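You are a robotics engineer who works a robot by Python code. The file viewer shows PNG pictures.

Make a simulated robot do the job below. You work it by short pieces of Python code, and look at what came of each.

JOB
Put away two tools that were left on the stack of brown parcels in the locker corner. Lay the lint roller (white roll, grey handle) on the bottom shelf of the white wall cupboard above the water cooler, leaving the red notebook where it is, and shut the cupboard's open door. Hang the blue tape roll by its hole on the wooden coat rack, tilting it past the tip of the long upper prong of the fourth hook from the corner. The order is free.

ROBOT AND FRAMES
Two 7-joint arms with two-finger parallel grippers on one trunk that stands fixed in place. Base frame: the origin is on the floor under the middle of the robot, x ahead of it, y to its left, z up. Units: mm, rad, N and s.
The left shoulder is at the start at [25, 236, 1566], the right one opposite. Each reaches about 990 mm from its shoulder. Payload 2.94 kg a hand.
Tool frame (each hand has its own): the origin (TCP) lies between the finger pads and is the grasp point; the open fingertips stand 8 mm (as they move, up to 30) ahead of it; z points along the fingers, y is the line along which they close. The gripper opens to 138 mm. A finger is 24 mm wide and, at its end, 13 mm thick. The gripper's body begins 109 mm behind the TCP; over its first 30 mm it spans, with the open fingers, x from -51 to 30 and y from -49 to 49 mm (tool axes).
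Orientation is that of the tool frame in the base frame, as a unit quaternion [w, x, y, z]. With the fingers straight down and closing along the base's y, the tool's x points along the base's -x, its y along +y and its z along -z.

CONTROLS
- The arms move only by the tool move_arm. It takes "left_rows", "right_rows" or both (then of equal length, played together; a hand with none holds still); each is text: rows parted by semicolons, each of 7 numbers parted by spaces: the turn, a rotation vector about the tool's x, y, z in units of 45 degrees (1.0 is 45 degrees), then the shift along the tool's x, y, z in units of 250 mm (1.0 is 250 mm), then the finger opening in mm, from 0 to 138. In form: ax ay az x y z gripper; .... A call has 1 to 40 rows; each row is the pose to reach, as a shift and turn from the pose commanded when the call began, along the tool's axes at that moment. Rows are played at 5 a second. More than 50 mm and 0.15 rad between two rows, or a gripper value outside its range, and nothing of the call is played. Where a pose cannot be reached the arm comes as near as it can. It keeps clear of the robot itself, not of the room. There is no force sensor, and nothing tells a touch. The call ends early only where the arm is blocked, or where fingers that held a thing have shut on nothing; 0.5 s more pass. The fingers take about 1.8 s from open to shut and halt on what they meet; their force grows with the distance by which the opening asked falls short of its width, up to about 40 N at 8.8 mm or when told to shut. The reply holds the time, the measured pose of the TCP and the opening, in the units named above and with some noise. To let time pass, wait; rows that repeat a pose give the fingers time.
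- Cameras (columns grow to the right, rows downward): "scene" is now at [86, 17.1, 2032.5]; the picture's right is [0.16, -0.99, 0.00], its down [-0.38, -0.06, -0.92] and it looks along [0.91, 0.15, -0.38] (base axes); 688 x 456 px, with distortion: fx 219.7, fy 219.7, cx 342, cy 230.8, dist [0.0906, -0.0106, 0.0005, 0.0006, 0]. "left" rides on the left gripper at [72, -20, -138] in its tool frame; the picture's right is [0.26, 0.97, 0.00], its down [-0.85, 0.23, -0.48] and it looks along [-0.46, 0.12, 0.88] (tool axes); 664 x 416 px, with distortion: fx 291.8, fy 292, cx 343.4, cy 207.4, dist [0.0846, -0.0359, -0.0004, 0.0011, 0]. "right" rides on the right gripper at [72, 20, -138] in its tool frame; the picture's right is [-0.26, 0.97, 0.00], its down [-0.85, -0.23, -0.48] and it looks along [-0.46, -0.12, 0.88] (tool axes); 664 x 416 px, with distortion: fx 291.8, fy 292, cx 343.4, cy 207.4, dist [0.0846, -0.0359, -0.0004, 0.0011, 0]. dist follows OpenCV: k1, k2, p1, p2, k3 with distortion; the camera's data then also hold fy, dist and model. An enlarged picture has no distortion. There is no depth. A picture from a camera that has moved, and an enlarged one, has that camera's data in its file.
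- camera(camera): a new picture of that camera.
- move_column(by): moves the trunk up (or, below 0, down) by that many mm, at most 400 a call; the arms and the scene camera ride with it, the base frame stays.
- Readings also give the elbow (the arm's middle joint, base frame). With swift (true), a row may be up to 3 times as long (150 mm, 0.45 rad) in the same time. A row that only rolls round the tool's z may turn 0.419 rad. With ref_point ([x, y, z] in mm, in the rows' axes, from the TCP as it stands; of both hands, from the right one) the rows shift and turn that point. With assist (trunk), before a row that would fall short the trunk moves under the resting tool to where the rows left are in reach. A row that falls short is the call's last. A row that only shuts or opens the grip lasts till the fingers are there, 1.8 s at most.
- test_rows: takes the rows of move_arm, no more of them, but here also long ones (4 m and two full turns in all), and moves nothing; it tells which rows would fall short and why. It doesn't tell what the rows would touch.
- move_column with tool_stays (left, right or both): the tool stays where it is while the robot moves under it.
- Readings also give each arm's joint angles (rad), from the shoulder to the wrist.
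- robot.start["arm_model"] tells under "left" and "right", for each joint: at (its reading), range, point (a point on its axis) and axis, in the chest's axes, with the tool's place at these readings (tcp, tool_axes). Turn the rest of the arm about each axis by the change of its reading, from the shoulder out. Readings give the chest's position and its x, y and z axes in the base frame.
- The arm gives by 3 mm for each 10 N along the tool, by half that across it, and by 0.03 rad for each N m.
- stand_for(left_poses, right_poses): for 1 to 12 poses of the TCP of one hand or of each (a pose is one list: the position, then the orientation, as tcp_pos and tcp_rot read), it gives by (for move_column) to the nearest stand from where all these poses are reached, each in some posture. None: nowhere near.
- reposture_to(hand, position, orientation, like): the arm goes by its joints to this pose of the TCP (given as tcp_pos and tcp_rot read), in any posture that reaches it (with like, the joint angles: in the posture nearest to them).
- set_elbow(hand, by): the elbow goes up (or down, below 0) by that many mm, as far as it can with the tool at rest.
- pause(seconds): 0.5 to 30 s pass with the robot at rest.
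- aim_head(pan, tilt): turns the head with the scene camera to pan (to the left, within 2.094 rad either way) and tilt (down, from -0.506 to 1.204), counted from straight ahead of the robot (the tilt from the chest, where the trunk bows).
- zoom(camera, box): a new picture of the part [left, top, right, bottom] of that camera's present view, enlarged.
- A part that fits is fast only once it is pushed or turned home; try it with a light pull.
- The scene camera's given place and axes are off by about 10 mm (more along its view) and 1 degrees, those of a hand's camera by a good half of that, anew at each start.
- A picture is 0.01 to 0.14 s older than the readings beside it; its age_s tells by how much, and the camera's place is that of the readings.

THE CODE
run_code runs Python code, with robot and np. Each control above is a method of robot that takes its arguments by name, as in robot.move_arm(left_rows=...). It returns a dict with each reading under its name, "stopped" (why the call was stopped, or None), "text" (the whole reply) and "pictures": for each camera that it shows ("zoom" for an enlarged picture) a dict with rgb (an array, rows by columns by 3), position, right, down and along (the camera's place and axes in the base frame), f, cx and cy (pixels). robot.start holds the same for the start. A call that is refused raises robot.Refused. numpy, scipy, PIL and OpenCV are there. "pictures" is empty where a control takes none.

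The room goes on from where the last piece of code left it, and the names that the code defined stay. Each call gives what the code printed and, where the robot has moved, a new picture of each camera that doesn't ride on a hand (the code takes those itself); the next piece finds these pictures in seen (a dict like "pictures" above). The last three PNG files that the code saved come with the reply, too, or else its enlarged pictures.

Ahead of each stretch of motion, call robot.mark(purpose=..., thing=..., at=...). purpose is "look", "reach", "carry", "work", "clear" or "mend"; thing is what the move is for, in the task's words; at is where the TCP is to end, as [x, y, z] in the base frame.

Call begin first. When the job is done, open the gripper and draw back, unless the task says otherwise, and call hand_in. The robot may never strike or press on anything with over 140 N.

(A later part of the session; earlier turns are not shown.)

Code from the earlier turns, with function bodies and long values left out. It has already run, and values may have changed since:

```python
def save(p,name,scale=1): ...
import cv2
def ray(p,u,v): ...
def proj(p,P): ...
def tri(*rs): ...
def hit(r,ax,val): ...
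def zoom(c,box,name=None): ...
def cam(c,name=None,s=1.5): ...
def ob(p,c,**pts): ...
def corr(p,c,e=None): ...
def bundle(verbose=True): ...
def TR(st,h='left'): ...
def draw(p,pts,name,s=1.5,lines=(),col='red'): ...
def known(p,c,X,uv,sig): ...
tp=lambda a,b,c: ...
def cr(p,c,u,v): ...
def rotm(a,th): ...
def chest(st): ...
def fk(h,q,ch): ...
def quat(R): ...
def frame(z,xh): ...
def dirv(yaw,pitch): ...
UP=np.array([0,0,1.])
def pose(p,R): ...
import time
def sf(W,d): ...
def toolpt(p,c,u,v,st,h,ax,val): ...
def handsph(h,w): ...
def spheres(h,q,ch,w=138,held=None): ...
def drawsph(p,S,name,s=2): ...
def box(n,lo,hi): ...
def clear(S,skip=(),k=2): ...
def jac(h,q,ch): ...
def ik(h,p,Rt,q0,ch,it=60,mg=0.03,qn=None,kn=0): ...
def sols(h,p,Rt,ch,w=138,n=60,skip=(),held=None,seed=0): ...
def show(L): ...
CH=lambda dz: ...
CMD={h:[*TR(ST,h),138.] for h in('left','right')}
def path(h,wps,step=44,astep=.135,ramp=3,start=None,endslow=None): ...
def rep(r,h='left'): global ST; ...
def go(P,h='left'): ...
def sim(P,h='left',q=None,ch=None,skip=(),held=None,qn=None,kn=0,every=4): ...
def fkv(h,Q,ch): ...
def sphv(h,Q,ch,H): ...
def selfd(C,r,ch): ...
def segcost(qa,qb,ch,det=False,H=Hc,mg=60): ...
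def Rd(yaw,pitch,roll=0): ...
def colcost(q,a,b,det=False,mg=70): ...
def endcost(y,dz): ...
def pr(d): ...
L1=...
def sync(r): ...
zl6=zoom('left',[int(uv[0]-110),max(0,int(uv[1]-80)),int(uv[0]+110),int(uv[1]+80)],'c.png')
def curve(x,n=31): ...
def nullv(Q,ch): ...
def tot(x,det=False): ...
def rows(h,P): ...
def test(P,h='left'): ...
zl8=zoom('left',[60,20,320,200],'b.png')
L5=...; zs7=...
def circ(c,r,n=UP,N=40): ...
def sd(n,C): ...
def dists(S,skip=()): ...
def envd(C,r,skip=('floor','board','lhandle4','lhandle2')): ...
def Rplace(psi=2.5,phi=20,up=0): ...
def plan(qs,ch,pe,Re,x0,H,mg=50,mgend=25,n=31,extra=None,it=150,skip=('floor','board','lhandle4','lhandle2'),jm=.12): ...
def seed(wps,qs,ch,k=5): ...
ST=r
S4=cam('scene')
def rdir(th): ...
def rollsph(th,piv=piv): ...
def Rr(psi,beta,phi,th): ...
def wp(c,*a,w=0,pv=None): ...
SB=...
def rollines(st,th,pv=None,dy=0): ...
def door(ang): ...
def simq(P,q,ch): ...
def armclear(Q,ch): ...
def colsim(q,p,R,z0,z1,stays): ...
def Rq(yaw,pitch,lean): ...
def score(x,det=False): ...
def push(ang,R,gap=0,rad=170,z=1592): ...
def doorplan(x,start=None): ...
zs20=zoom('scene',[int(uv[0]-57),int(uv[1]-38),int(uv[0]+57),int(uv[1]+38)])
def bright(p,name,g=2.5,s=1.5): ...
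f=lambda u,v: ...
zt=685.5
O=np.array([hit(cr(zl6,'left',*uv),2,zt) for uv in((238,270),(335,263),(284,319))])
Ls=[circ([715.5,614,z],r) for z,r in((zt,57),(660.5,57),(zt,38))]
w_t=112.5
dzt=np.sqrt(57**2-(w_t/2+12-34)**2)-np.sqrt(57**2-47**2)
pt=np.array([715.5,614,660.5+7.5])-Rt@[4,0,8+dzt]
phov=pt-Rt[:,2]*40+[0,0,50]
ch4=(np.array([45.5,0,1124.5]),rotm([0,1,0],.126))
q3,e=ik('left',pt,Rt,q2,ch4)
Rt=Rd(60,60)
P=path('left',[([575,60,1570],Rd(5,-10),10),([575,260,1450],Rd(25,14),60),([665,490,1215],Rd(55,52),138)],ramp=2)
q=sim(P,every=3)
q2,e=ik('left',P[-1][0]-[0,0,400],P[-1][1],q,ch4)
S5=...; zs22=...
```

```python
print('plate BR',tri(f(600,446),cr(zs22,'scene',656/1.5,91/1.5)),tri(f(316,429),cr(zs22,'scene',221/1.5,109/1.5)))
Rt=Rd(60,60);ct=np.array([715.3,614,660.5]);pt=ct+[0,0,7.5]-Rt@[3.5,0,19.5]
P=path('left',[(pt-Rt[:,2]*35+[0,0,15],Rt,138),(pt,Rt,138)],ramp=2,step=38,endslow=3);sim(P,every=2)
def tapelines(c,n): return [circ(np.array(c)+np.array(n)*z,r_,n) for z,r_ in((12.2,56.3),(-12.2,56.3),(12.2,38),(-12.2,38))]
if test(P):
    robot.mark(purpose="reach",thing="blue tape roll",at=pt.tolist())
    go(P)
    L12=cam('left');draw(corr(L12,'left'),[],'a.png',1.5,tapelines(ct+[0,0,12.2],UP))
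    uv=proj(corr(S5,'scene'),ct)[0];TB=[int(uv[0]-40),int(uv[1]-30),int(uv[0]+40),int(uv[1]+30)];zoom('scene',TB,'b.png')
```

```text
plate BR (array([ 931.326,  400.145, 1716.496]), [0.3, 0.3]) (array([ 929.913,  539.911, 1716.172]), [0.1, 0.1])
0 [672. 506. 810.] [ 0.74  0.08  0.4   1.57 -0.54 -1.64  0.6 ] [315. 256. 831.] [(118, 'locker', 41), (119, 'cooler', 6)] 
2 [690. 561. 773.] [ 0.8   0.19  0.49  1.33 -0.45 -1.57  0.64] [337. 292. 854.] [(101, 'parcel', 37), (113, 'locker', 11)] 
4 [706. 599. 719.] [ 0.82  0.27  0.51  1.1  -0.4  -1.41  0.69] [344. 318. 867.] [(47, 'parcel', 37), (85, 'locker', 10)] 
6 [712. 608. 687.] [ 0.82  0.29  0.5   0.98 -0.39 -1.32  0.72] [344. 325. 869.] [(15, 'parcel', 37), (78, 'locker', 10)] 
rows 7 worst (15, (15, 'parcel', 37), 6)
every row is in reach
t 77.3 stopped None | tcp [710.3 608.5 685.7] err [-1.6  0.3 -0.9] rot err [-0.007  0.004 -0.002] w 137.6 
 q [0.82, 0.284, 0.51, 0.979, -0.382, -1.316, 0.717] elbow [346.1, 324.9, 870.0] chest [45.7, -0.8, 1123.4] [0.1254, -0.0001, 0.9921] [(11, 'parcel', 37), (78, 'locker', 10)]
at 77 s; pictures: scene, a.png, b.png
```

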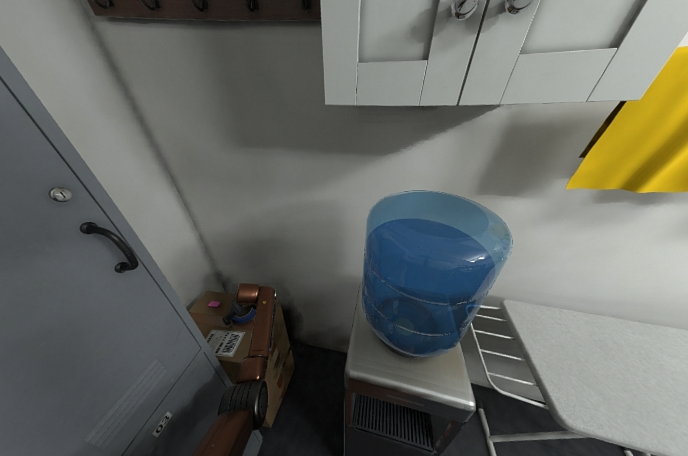

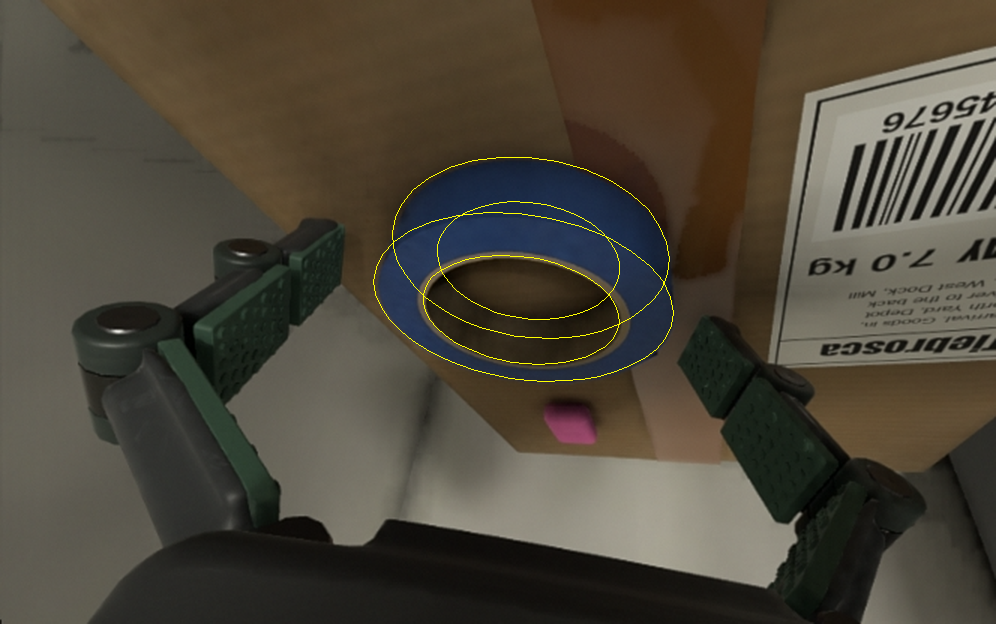

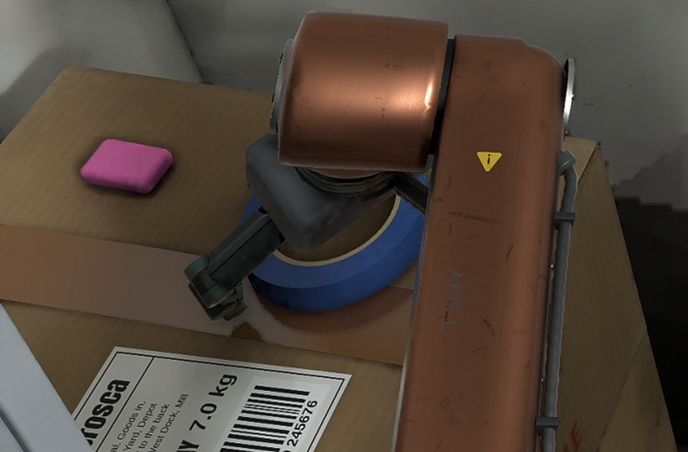

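```python
p1=pt+[1.4,-.3,.8]
robot.mark(purpose="reach",thing="blue tape roll",at=pt.tolist())
go([(p1,Rt,126),(p1,Rt,95)])
t,R=TR(ST);rc_t=R.T@(ct+[0,0,12.2]-t);rc_t[1]=0;rn_t=R.T@(-UP);print(rc_t,rn_t)
def showring(name,s=1.5):
    L=cam('left');t,R=TR(ST);draw(corr(L,'left'),[],name,s,tapelines(t+R@rc_t,R@rn_t));return L
showring('a.png')
if 106<ST['left_width']<116:
    P=path('left',[(p1+[-4,-10,45],Rt,95),([680,500,815],Rd(50,50),95)],ramp=3,step=36);sim(P,every=0)
    robot.mark(purpose="carry",thing="blue tape roll",at=[895,410,1725])
    go(P);showring('b.png')
```

```text
t 78.3 stopped None | tcp [714.2 607.9 685.6] err [ 0.9  0.  -1.8] rot err [-0.006  0.002 -0.004] w 111.8 
 q [0.826, 0.286, 0.506, 0.97, -0.386, -1.314, 0.723] elbow [345.4, 327.3, 870.7] chest [45.5, -0.9, 1123.4] [0.1252, -0.0002, 0.9921] [(1, 'parcel', 37), (79, 'locker', 10)]
[ 1.315  0.    14.091] [0.495 0.001 0.869]
rows 8 worst (9, (9, 'parcel', 37), 0)
t 80.7 stopped None | tcp [679.9 500.9 814.1] err [-0.1  0.9 -0.9] rot err [-0.004  0.     0.001] w 111.8 
 q [0.702, 0.072, 0.377, 1.621, -0.508, -1.576, 0.525] elbow [303.9, 253.7, 822.1] chest [45.7, -0.9, 1123.4] [0.1254, -0.0002, 0.9921] [(116, 'locker', 18), (122, 'cooler', 6)]
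at 81 s; pictures: scene, a.png, b.png
```

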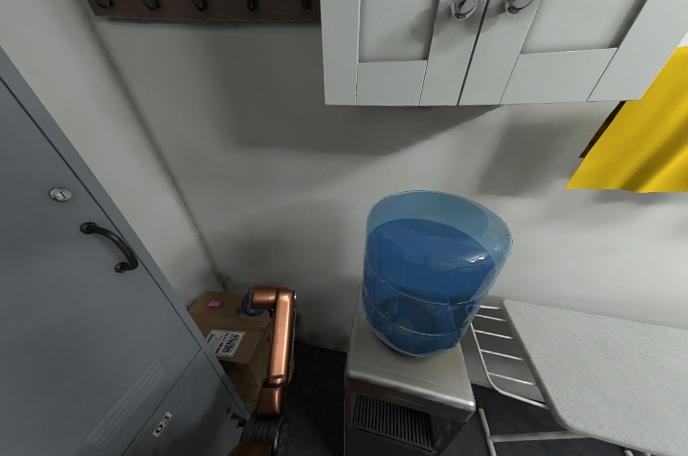

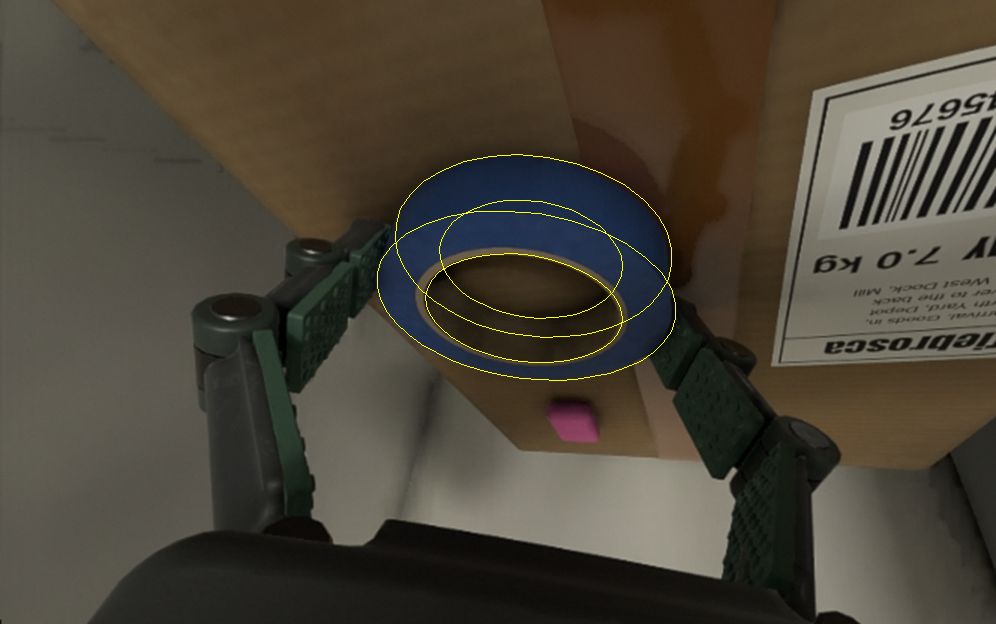

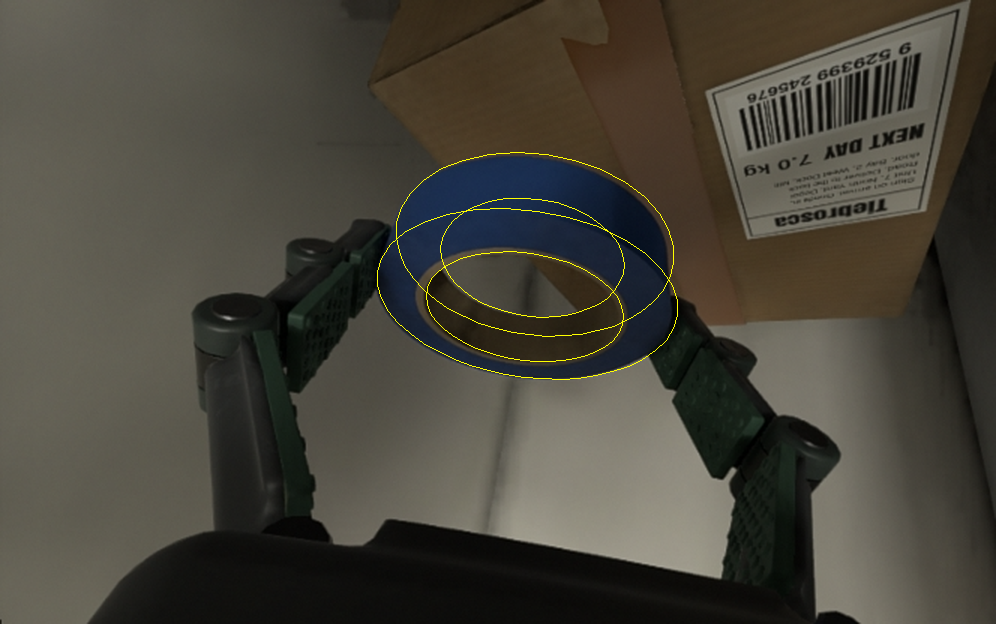

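```python
robot.mark(purpose="carry",thing="blue tape roll",at=[905,411,1722])
r=robot.move_column(by=400);sync(r);rep(r)
X=930.5;root=hit(f(565,350),0,X);y=root[1]
HK={n:hit(f(*uv),1,y) for n,uv in dict(bend=(542,369),mid=(515,330),tip=(492,293),top=(491,279),ltip=(536,428),lbot=(556,477)).items()};HK['root']=root;print(HK)
box('wall',[946,-2000,0],[1100,2000,2600]);box('rack',[860,200,1695],[946,900,1808])
def ringwp(c,tilt,yaw=0,w=95):
    R=Rd(yaw,tilt-np.degrees(np.arctan2(rn_t[0],rn_t[2])));return (np.array(c,float)-R@rc_t,R,w)
RING=np.array([[*p,17] for p in circ(rc_t,46,rn_t,9)[:-1]])
P=path('left',[([715,440,1480],Rd(25,22),95),([745,415,1740],Rd(8,0),95),ringwp([790,411,1848],25,3)],ramp=3);sim([(a,b,112) for a,b,_ in P],every=2,held=RING);test(P);showring('a.png');
```

```text
t 86.5 stopped None | tcp [ 679.3  498.8 1213.9] err [0. 0. 0.] rot err [0. 0. 0.] w 111.8 
 q [0.7, 0.026, 0.438, 1.422, -0.579, -1.466, 0.527] elbow [294.5, 239.9, 1255.5] chest [0.9, -0.5, 1524.9] [0.0007, -0.0001, 1.0] [(116, 'locker', 18), (120, 'lhandle', 11)]
{'bend': array([ 904.004,  410.583, 1757.57 ]), 'mid': array([ 882.73 ,  410.583, 1779.246]), 'tip': array([ 866.21 ,  410.583, 1797.945]), 'top': array([ 867.155,  410.583, 1803.165]), 'ltip': array([ 889.855,  410.583, 1736.328]), 'lbot': array([ 903.415,  410.583, 1710.556]), 'root': array([ 930.5  ,  410.583, 1758.71 ])}
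0 [ 681.  495. 1228.] [ 0.7   0.02  0.42  1.46 -0.58 -1.46  0.5 ] [ 289.  237. 1254.] [(115, 'locker', 18), (118, 'lhandle', 18)] 
2 [ 691.  476. 1297.] [ 0.69  0.01  0.37  1.61 -0.55 -1.45  0.38] [ 288.  233. 1253.] [(114, 'locker', 18), (116, 'lhandle', 18)] 
4 [ 702.  457. 1381.] [ 0.72  0.03  0.32  1.74 -0.48 -1.44  0.26] [ 298.  236. 1262.] [(111, 'door', 16), (111, 'locker', 18)] 
6 [ 713.  442. 1465.] [ 0.79  0.08  0.3   1.82 -0.39 -1.44  0.15] [ 318.  247. 1282.] [(106, 'locker', 18), (114, 'door', 16)] 
8 [ 723.  431. 1551.] [ 0.88  0.14  0.31  1.86 -0.28 -1.42  0.08] [ 342.  261. 1313.] [(95, 'locker', 18), (103, 'lhandle', 7)] 
10 [ 731.  423. 1637.] [ 0.98  0.2   0.33  1.85 -0.15 -1.39  0.02] [ 365.  275. 1350.] [(75, 'rack', 59), (80, 'locker', 18)] 
12 [ 742.  416. 1723.] [ 1.1   0.28  0.35  1.79 -0.02 -1.35 -0.02] [ 388.  288. 1401.] [(64, 'rack', 59), (66, 'locker', 18)] 
14 [ 762.  412. 1807.] [ 1.26  0.35  0.36  1.62  0.08 -1.29 -0.05] [ 406.  299. 1466.] [(55, 'rack', 60), (61, 'locker', 18)] 
16 [ 776.  410. 1848.] [ 1.35  0.39  0.36  1.51  0.12 -1.25 -0.06] [ 411.  303. 1504.] [(61, 'rack', 61), (67, 'locker', 18)] 
rows 17 worst (55, (55, 'rack', 60), 14)
every row is in reach
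at 86 s; pictures: scene, a.png
```

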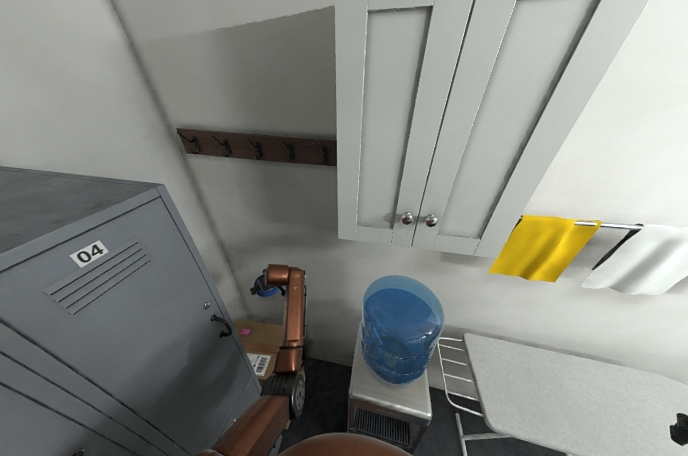

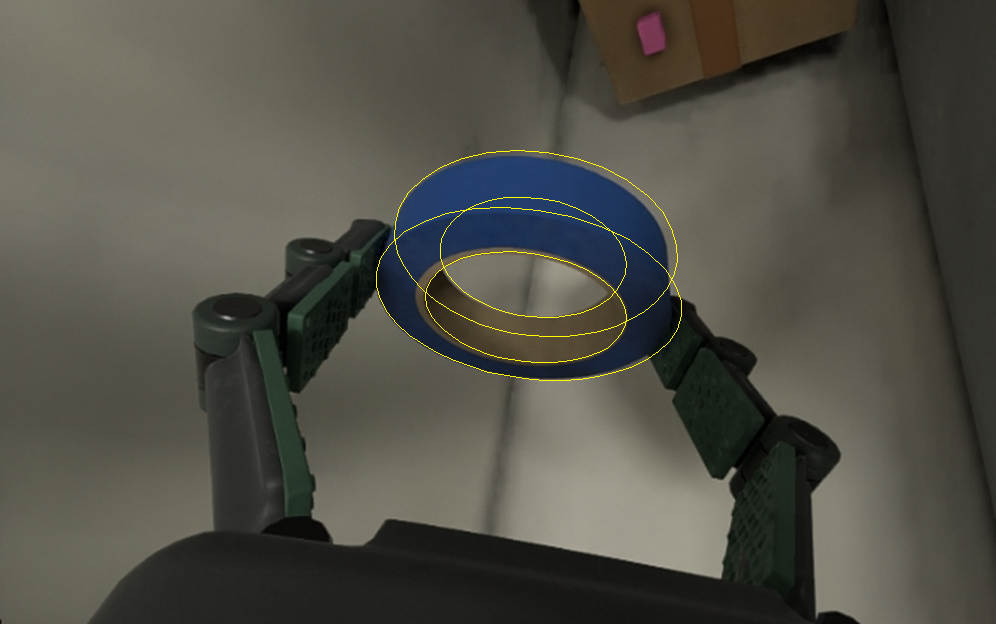

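```python
robot.mark(purpose="carry",thing="blue tape roll",at=[905,411,1722])
go(P)
L13=showring('a.png');ST13=ST
uv=proj(corr(L13,'left'),[895,411,1765])[0];print(uv)
zl19=zoom('left',[int(uv[0]-110),max(0,int(uv[1]-80)),int(uv[0]+110),int(uv[1]+90)]);q=bright(zl19,'b.png',1.6);draw(corr(q,'left'),list(HK.values()),'b.png')
uv=proj(corr(S4,'scene'),[870,411,1780])[0];HB=[int(uv[0]-57),int(uv[1]-38),int(uv[0]+57),int(uv[1]+38)]
zs23=zoom('scene',HB);q=bright(zs23,'c.png',1.6);t,R=TR(ST);draw(corr(q,'scene'),list(HK.values()),'c.png',1.5,tapelines(t+R@rc_t,R@rn_t))
```

```text
t 90.5 stopped None | tcp [ 775.6  410.7 1846.1] err [-0.3  0.4 -2.1] rot err [0.001 0.005 0.001] w 111.8 
 q [1.34, 0.403, 0.344, 1.513, 0.127, -1.251, -0.047] elbow [408.1, 308.2, 1500.8] chest [1.0, -0.6, 1525.0] [0.0008, -0.0002, 1.0] [(66, 'locker', 18), (67, 'rack', 25)]
[372.755  28.739]
at 91 s; pictures: scene, a.png, b.png, c.png
```

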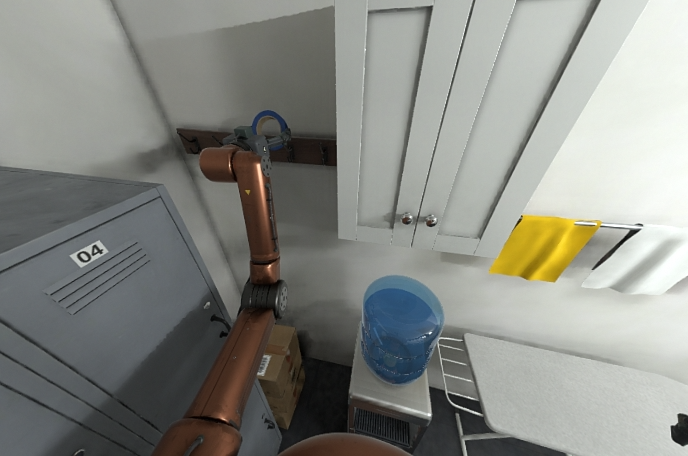

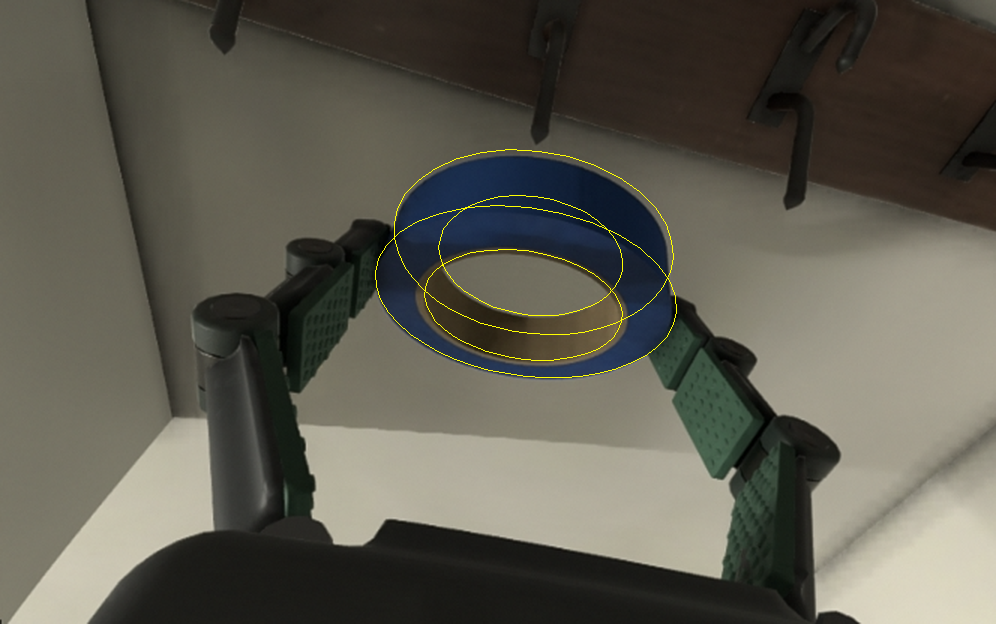

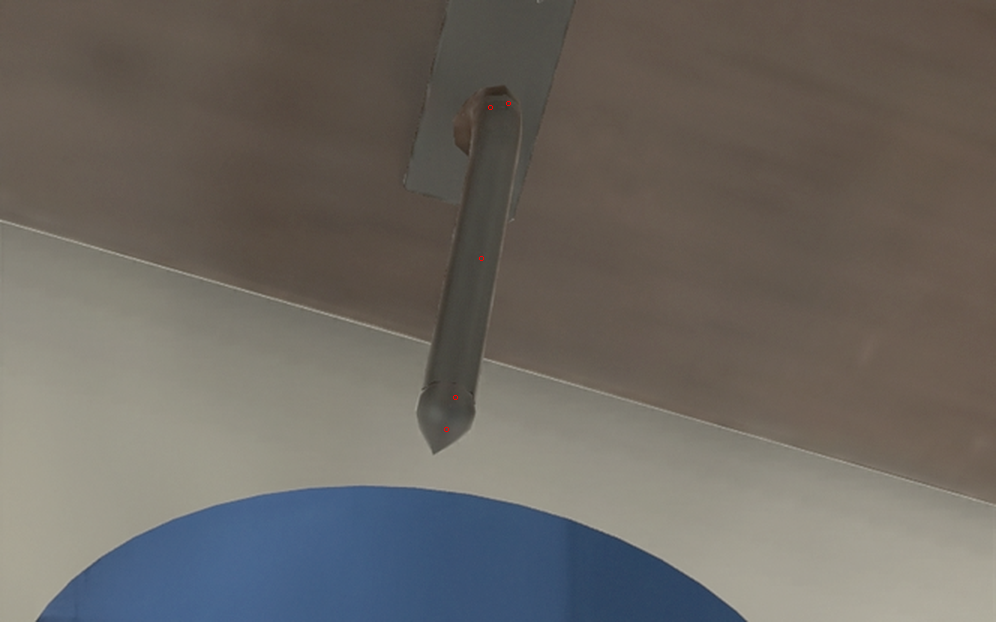

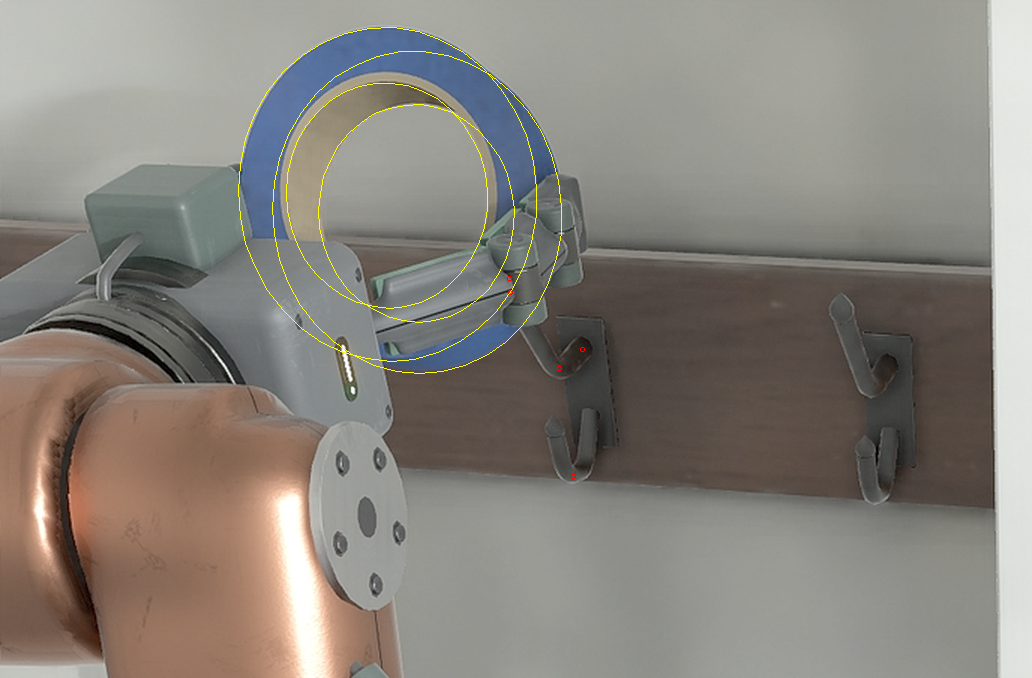

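```python
g=lambda u,v:cr(zl19,'left',u/1.5,v/1.5);g2=lambda u,v:cr(L13,'left',u/1.5,v/1.5)
print('apex',tri(f(491,279),g(434,453)),'ball',tri(f(492,293),g(446,413)))
print('plate',tri(f(586,319),g(404,187)),tri(f(541,317),g(514,222)))
print('h3',tri(f(178,262),g2(787,209)),'h5',tri(f(824,294),g2(224,54)),'h3 J',tri(f(239,399),g2(840,72)))
y=tri(f(492,293),g(446,413))[0][1]
HK={n:hit(f(*uv),1,y) for n,uv in dict(root=(565,350),bend=(542,369),b2=(532,360),mid=(515,330),tip=(492,293),top=(491,283),ltip=(536,426),lmid=(544,465),lbot=(556,477),lback=(567,465),lroot=(571,415)).items()}
print({k:v.round(1).tolist() for k,v in HK.items()})
def poly(ns): return np.vstack([np.linspace(HK[a],HK[b],12) for a,b in zip(ns,ns[1:])])
UPR=poly(['root','bend','b2','mid','tip','top']);LOW=poly(['ltip','lmid','lbot','lback','lroot'])
XB=HK['root'][0]
def rclear(x,z,tilt):
    n=dirv(0,tilt);c=np.array([x,y,z]);out=[]
    for Pn in(UPR,LOW):
        a=(Pn-c)@n;r_=np.linalg.norm(Pn-c-a[:,None]*n,axis=1);d=np.stack([np.abs(a)-12.2,np.abs(r_-47.1)-9.1],1)
        out.append((np.linalg.norm(np.maximum(d,0),axis=1)+np.minimum(d.max(1),0)).min()-4.5)
    out.append(XB-(x+12.2*n[0]+56.3*abs(n[2])));return np.array(out)
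for x in range(840,925,8):
    b=max(((rclear(x,z,tl).min(),z,tl) for z in range(1715,1830,2) for tl in range(0,31,3) if np.linalg.norm(np.cross(UPR-[x,y,z],dirv(0,tl)),axis=1)[np.abs((UPR-[x,y,z])@dirv(0,tl)).argmin()]<38))
    print(x,b[1:],rclear(x,*b[1:]).round())
```

```text
apex (array([ 860.541,  408.192, 1805.315]), [0.9, 0.9]) ball (array([ 861.465,  408.745, 1799.462]), [0.5, 0.5])
plate (array([ 926.764,  397.825, 1774.211]), [0.9, 0.9]) (array([ 926.861,  419.234, 1774.188]), [1.3, 1.3])
h3 (array([ 859.893,  545.531, 1805.262]), [0.0, 0.0]) h5 (array([ 863.709,  269.252, 1805.775]), [1.0, 1.0]) h3 J (array([ 881.313,  544.944, 1743.451]), [0.2, 0.2])
{'root': [926.4, 408.7, 1759.9], 'bend': [900.0, 408.7, 1758.7], 'b2': [891.3, 408.7, 1764.8], 'mid': [878.8, 408.7, 1780.3], 'tip': [862.4, 408.7, 1798.9], 'top': [862.8, 408.7, 1802.7], 'ltip': [886.2, 408.7, 1738.4], 'lmid': [888.8, 408.7, 1720.6], 'lbot': [899.4, 408.7, 1712.0], 'lback': [912.7, 408.7, 1713.2], 'lroot': [923.9, 408.7, 1732.2]}
840 (1815, 30) [34. 62. 48.]
848 (1809, 30) [32. 52. 40.]
856 (1803, 30) [30. 42. 32.]
864 (1795, 24) [26. 27. 28.]
872 (1795, 24) [20. 19. 20.]
880 (1797, 24) [12. 13. 12.]
888 (1747, 21) [8. 8. 7.]
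896 (1741, 12) [6. 6. 7.]
904 (1739, 3) [5. 6. 7.]
912 (1743, 0) [12.  2.  2.]
920 (1797, 0) [-4.  4. -6.]
at 91 s; pictures: none, as the robot has not moved
```

```python
for x,zm in((856,1785),(864,1768),(872,1760),(880,1755),(888,1750),(896,1750),(904,1745)):
    b=max(((rclear(x,z,tl).min(),z,tl) for z in range(1730,zm+1) for tl in range(0,37,2)));print(x,b[1:],rclear(x,*b[1:]).round(1))
off=np.array([.3,-.4,2.0])
def rw(x,z,tl,w=95): return ringwp(np.array([x,y,z])+off,tl,0,w)
Pa=path('left',[rw(838,1812,30),rw(858,1785,32),rw(868,1762,33),rw(880,1751,29)],step=20,astep=.06,ramp=2,endslow=3)
Pb=path('left',[rw(888,1746,21),rw(896,1742,12),rw(904,1738,3.5),rw(909,1733,0),rw(910,1727.5,0)],step=6,astep=.06,ramp=2,endslow=3,start=Pa[-1])
def pclear(P):
    out=[]
    for p,R,w in P:
        c=p+R@rc_t-off;n=R@rn_t;out.append(round(rclear(c[0],c[2],np.degrees(np.arcsin(-n[2]))).min(),1))
    return np.array(out)
print(pclear(Pa),pclear(Pb));sim([(a,b,112) for a,b,_ in Pa+Pb],skip=('rack','wall'),every=3)
if test(Pa+Pb) and pclear(Pa).min()>6:
    robot.mark(purpose="carry",thing="blue tape roll, onto the fourth hook's upper prong",at=Pb[-1][0].tolist())
    go(Pa)
    def hookview():
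        t,R=TR(ST);a=zoom('left',[220,70,480,290]);b=zoom('scene',HB)
        draw(corr(bright(a,'a.png',1.6),'left'),list(HK.values()),'a.png',1.5,tapelines(t+R@rc_t,R@rn_t));draw(corr(bright(b,'b.png',1.6),'scene'),list(HK.values()),'b.png',1.5,tapelines(t+R@rc_t,R@rn_t));print('ring',t+R@rc_t,R@rn_t);return a,b
    zl20,zs24=hookview()
```

```text
856 (1785, 4) [15.4 16.7 54.3]
864 (1768, 36) [ 9.5 31.  19.4]
872 (1760, 36) [11.4 24.3 11.4]
880 (1755, 26) [10.  10.9 10.7]
888 (1747, 20) [8.  7.5 7.7]
896 (1741, 12) [6.  5.8 6.7]
904 (1739, 4) [6.1 6.2 6.3]
[65.3 50.3 39.9 27.2 18.9  9.2  8.   8.3  8.4] [ 8.   7.3  6.8  6.7  4.9  4.9  5.2  5.5  4.8  3.7  1.2 -0.2]
0 [ 785.  410. 1844.] [ 1.35  0.41  0.34  1.48  0.14 -1.24 -0.06] [ 411.  308. 1507.] [(70, 'locker', 18), (93, 'lhandle', 7)] 
3 [ 830.  408. 1810.] [ 1.37  0.42  0.34  1.32  0.19 -1.19 -0.09] [ 411.  310. 1514.] [(97, 'lhandle', 7), (97, 'locker', 18)] 
6 [ 859.  408. 1761.] [ 1.32  0.4   0.34  1.27  0.19 -1.12 -0.1 ] [ 409.  307. 1493.] [(84, 'lhandle', 7), (105, 'locker', 7)] 
9 [ 868.  408. 1753.] [ 1.27  0.37  0.35  1.28  0.2  -0.99 -0.12] [ 406.  304. 1473.] [(75, 'lhandle', 7), (108, 'locker', 7)] 
12 [ 877.  408. 1745.] [ 1.2   0.34  0.37  1.29  0.24 -0.76 -0.17] [ 400.  299. 1442.] [(66, 'lhandle', 7), (113, 'locker', 7)] 
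15 [ 886.  408. 1739.] [ 1.15  0.32  0.36  1.25  0.33 -0.51 -0.25] [ 394.  299. 1421.] [(61, 'lhandle', 7), (113, 'locker', 7)] 
18 [ 896.  408. 1729.] [ 1.11  0.35  0.28  1.17  0.5  -0.24 -0.35] [ 388.  314. 1411.] [(46, 'lhandle', 7), (99, 'locker', 7)] 
20 [ 897.  408. 1724.] [ 1.1   0.35  0.28  1.17  0.51 -0.23 -0.35] [ 386.  314. 1409.] [(44, 'lhandle', 7), (98, 'locker', 7)] 
rows 21 worst (44, (44, 'lhandle', 7), 20)
every row is in reach
t 92.8 stopped None | tcp [ 866.2  408.1 1752.4] err [ 0.  -0.2 -1.8] rot err [ 0.     0.003 -0.006] w 111.8 
 q [1.286, 0.375, 0.358, 1.281, 0.202, -1.035, -0.129] elbow [407.1, 303.4, 1477.6] chest [1.7, -0.4, 1525.3] [0.0007, -0.0001, 1.0] [(-29, 'rack', 37), (57, 'wall', 37)]
ring [ 880.301  408.02  1751.205] [ 0.873 -0.004 -0.487]
at 93 s; pictures: scene, a.png, b.png
```

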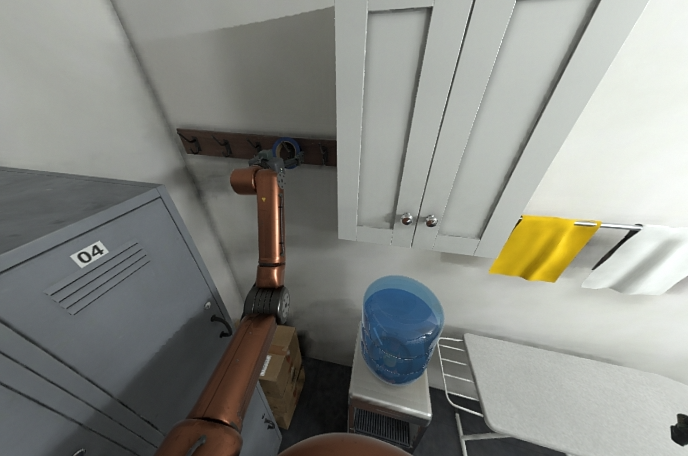

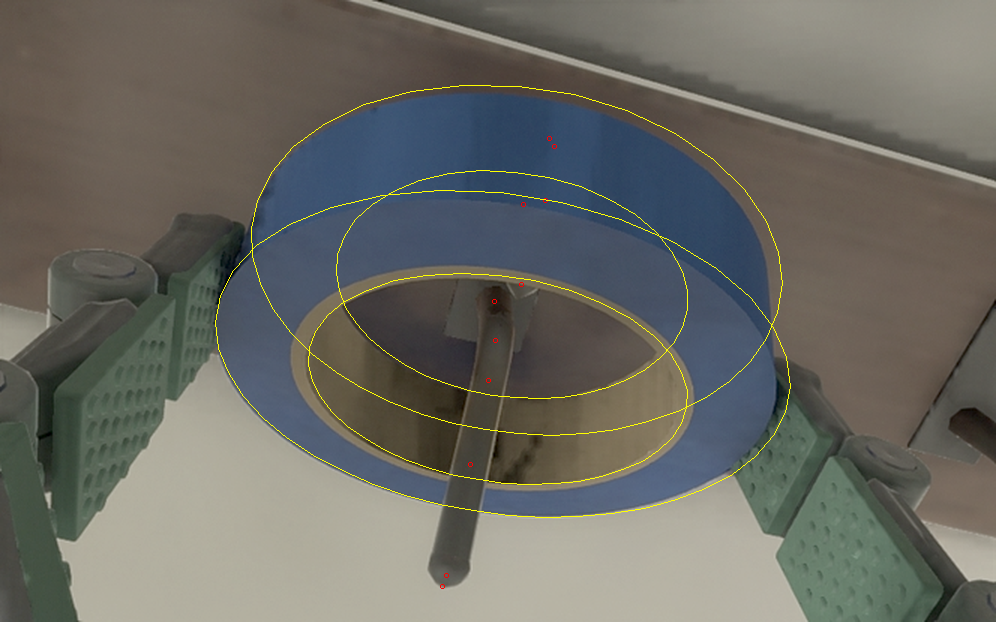

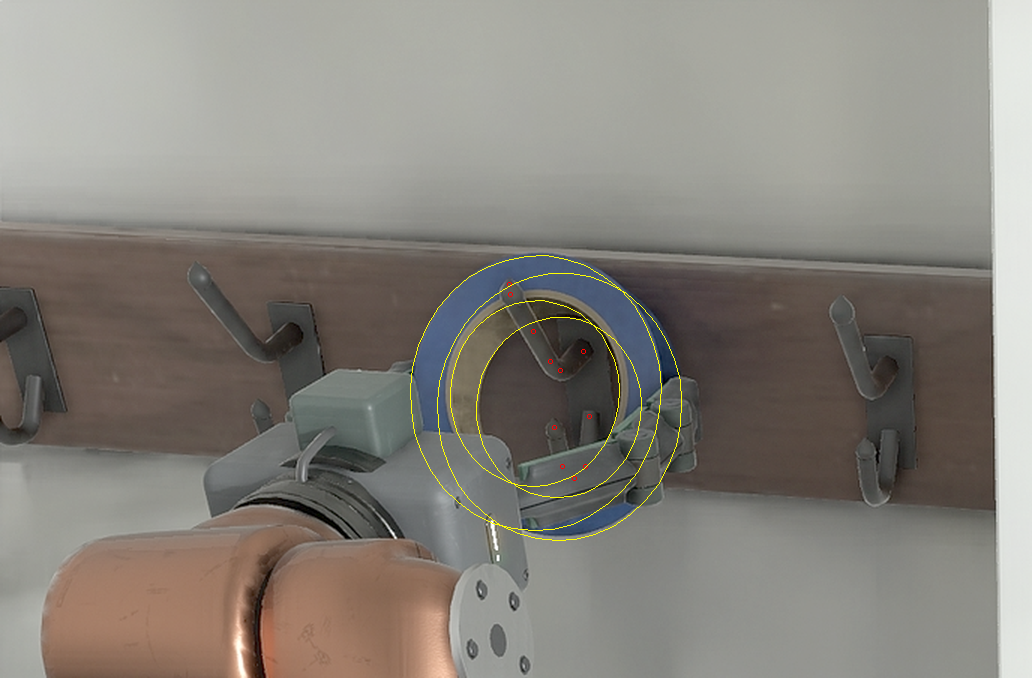

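```python
off=np.array([0,.3,1.3])
Pb=path('left',[rw(888,1746,21),rw(896,1741.5,12),rw(904,1738,3.5),rw(909,1733,0),rw(910,1727,0)],step=7,astep=.07,ramp=2,endslow=3);print(pclear(Pb))
robot.mark(purpose="carry",thing="blue tape roll, onto the fourth hook's upper prong",at=Pb[-1][0].tolist())
go(Pb);zl21,zs25=hookview()
```

```text
[ 7.7  7.   6.7  5.4  5.4  5.7  5.1  3.9  1.2 -0.6]
t 96.1 stopped None | tcp [ 896.3  408.8 1722.5] err [-0.8 -0.2  0. ] rot err [ 0.    -0.005  0.   ] w 111.8 
 q [1.094, 0.353, 0.283, 1.178, 0.527, -0.236, -0.367] elbow [385.5, 313.5, 1406.3] chest [1.7, -0.5, 1525.3] [0.0007, -0.0002, 1.0] [(-48, 'rack', 19), (27, 'wall', 37)]
ring [ 909.171  408.8   1728.384] [1.    0.001 0.005]
at 96 s; pictures: scene, a.png, b.png
```

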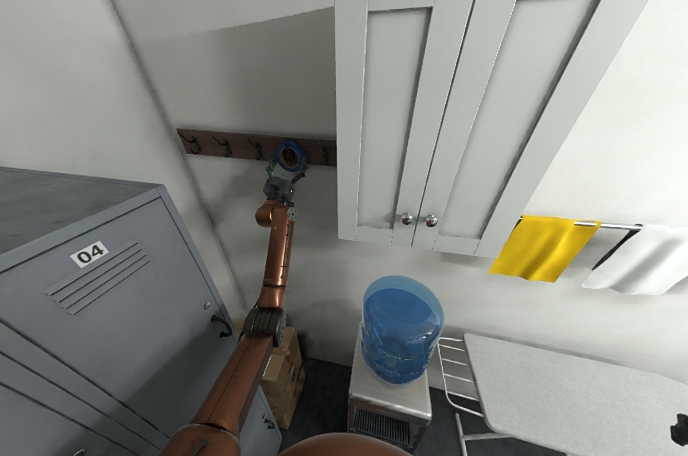

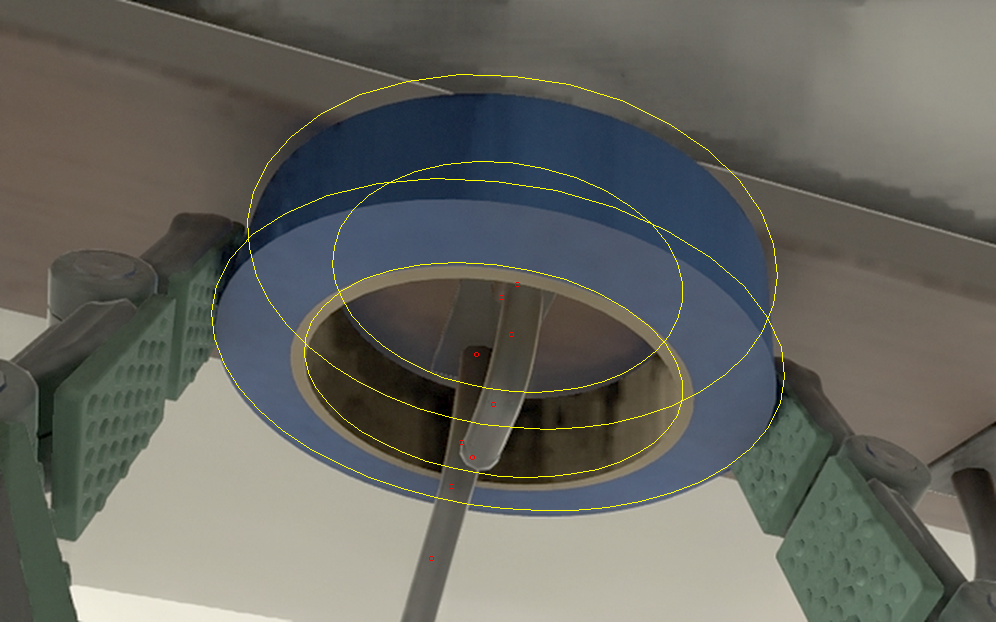

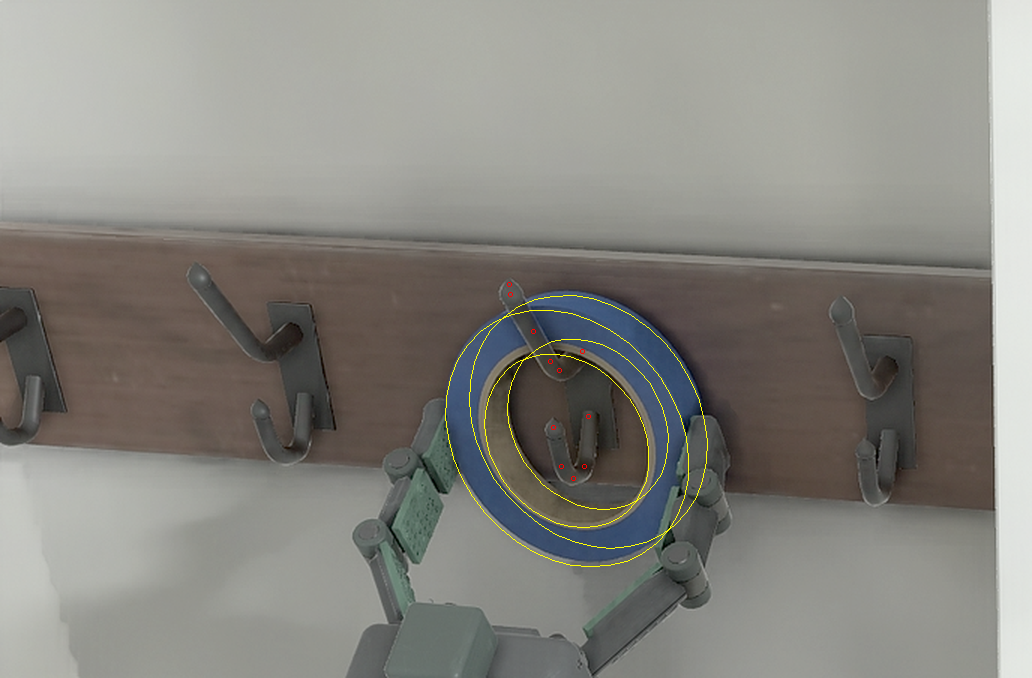

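```python
p0,Rc,_=CMD['left'];p1=p0+[1.5,0,-3]
P0=[(p1,Rc,95)];P1=[(p1,Rc,138)]+path('left',[(p1+[-55,0,-12],Rd(2,-20),138),([735,385,1650],Rd(14,0),138)],step=36,ramp=2,start=(p1,Rc,138))
q=sim(P1,skip=('rack','wall'),every=1)
Q,_=simq(P1,np.array(ST['left_joint angles']),chest(ST))
if test(P0+P1) and armclear(Q,chest(ST))[0]>35:
    go(P0)
    robot.mark(purpose="clear",thing="blue tape roll",at=[735,385,1650])
    go(P1)
    a=cam('left','a.png');zs26=zoom('scene',HB);bright(zs26,'b.png',1.6);zoom('scene',[170,105,470,270],'c.png')
```

```text
0 [ 899.  409. 1719.] [ 1.09  0.35  0.28  1.17  0.53 -0.23 -0.37] [ 386.  314. 1407.] [(44, 'lhandle', 7), (98, 'locker', 7)] 
1 [ 884.  409. 1717.] [ 1.08  0.3   0.35  1.26  0.43 -0.35 -0.34] [ 384.  301. 1395.] [(57, 'lhandle', 7), (111, 'locker', 7)] 
2 [ 854.  409. 1710.] [ 1.05  0.24  0.41  1.43  0.28 -0.56 -0.28] [ 380.  282. 1379.] [(77, 'lhandle', 7), (127, 'door', 16)] 
3 [ 825.  408. 1701.] [ 1.03  0.19  0.44  1.57  0.16 -0.74 -0.22] [ 375.  268. 1367.] [(91, 'lhandle', 7), (109, 'locker', 18)] 
4 [ 797.  404. 1689.] [ 1.02  0.14  0.44  1.68  0.05 -0.9  -0.17] [ 371.  253. 1358.] [(94, 'locker', 18), (106, 'lhandle', 7)] 
5 [ 771.  398. 1675.] [ 1.01  0.09  0.42  1.78 -0.08 -1.04 -0.13] [ 367.  235. 1351.] [(93, 'locker', 18), (124, 'lhandle', 7)] 
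6 [ 747.  390. 1659.] [ 1.    0.04  0.4   1.85 -0.21 -1.16 -0.1 ] [ 363.  217. 1345.] [(107, 'locker', 18), (124, 'door', 16)] 
7 [ 735.  385. 1650.] [ 1.    0.02  0.38  1.88 -0.27 -1.21 -0.08] [ 360.  207. 1343.] [(117, 'locker', 18), (120, 'cupL', 29)] 
rows 8 worst (44, (44, 'lhandle', 7), 0)
every row is in reach
t 96.7 stopped None | tcp [ 898.2  409.  1721.1] err [-0.4 -0.   1.6] rot err [ 0.    -0.005  0.   ] w 111.8 
 q [1.093, 0.353, 0.279, 1.171, 0.532, -0.229, -0.37] elbow [386.9, 317.4, 1405.6] chest [1.8, -0.5, 1525.3] [0.0008, -0.0002, 1.0] [(-45, 'rack', 31), (25, 'wall', 37)]
t 99.6 stopped None | tcp [ 734.4  385.9 1650.8] err [-0.6  0.9  0.8] rot err [-0.002 -0.003 -0.006] w 137.9 
 q [0.99, 0.031, 0.374, 1.878, -0.258, -1.213, -0.066] elbow [359.1, 213.8, 1338.5] chest [-0.4, -0.0, 1524.7] [0.0007, 0.0, 1.0] [(107, 'rack', 19), (114, 'locker', 18)]
at 100 s; pictures: scene, a.png, b.png, c.png
```

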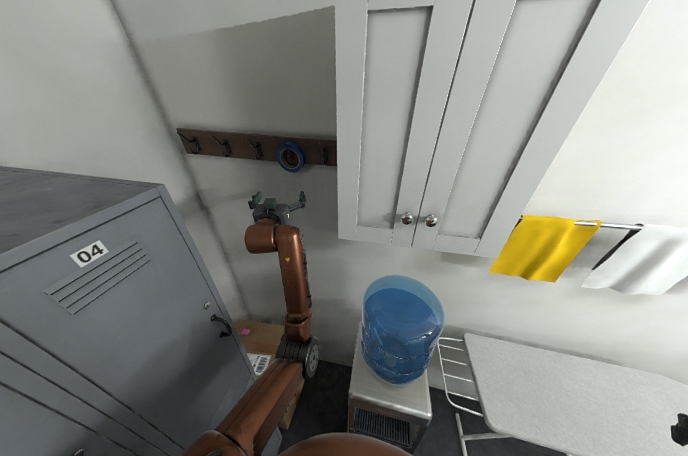

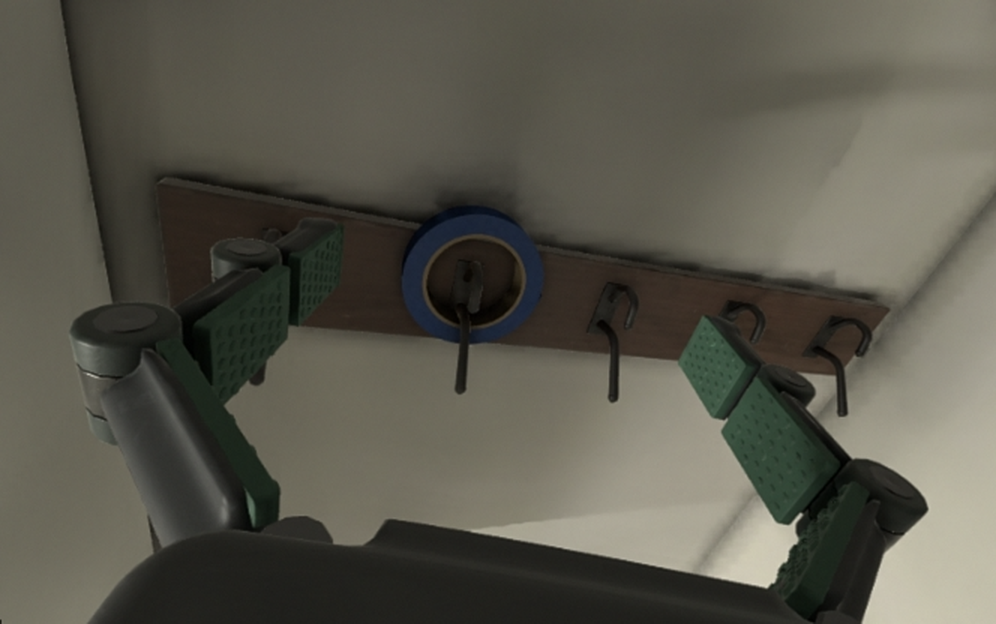

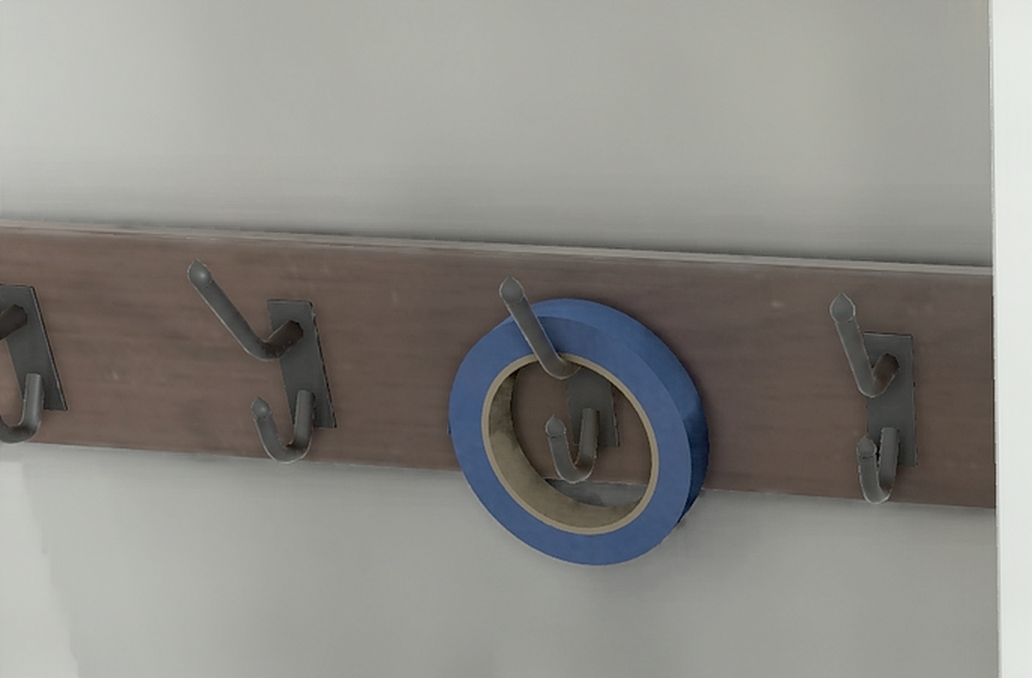

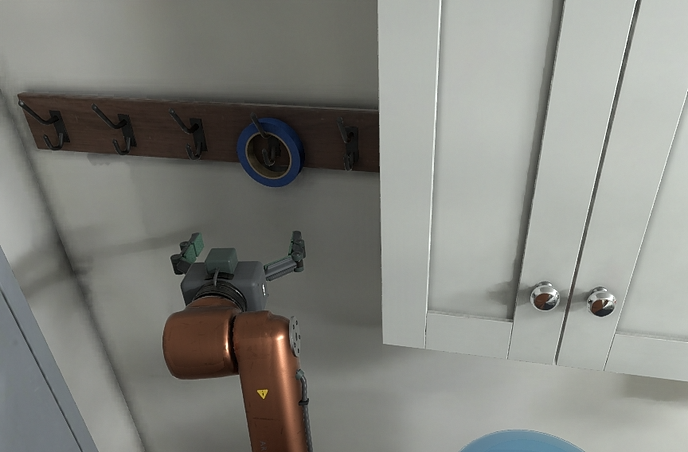

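```python
time.sleep(2)
zs27=zoom('scene',HB);print(np.abs(cv2.blur(zs27['rgb'].astype(float)-zs26['rgb'],(5,5))).max());bright(zs27,'a.png',1.6,1);
```

```text
1.6400000000000001
at 100 s; pictures: a.png
```

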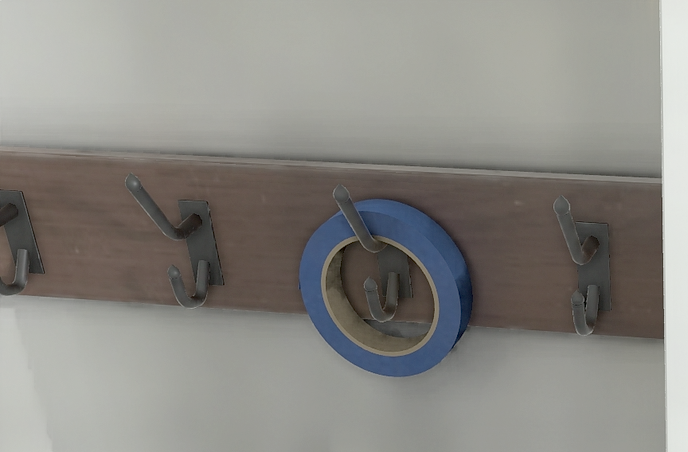

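Request:
hand_in()

```text
Handed in.
```

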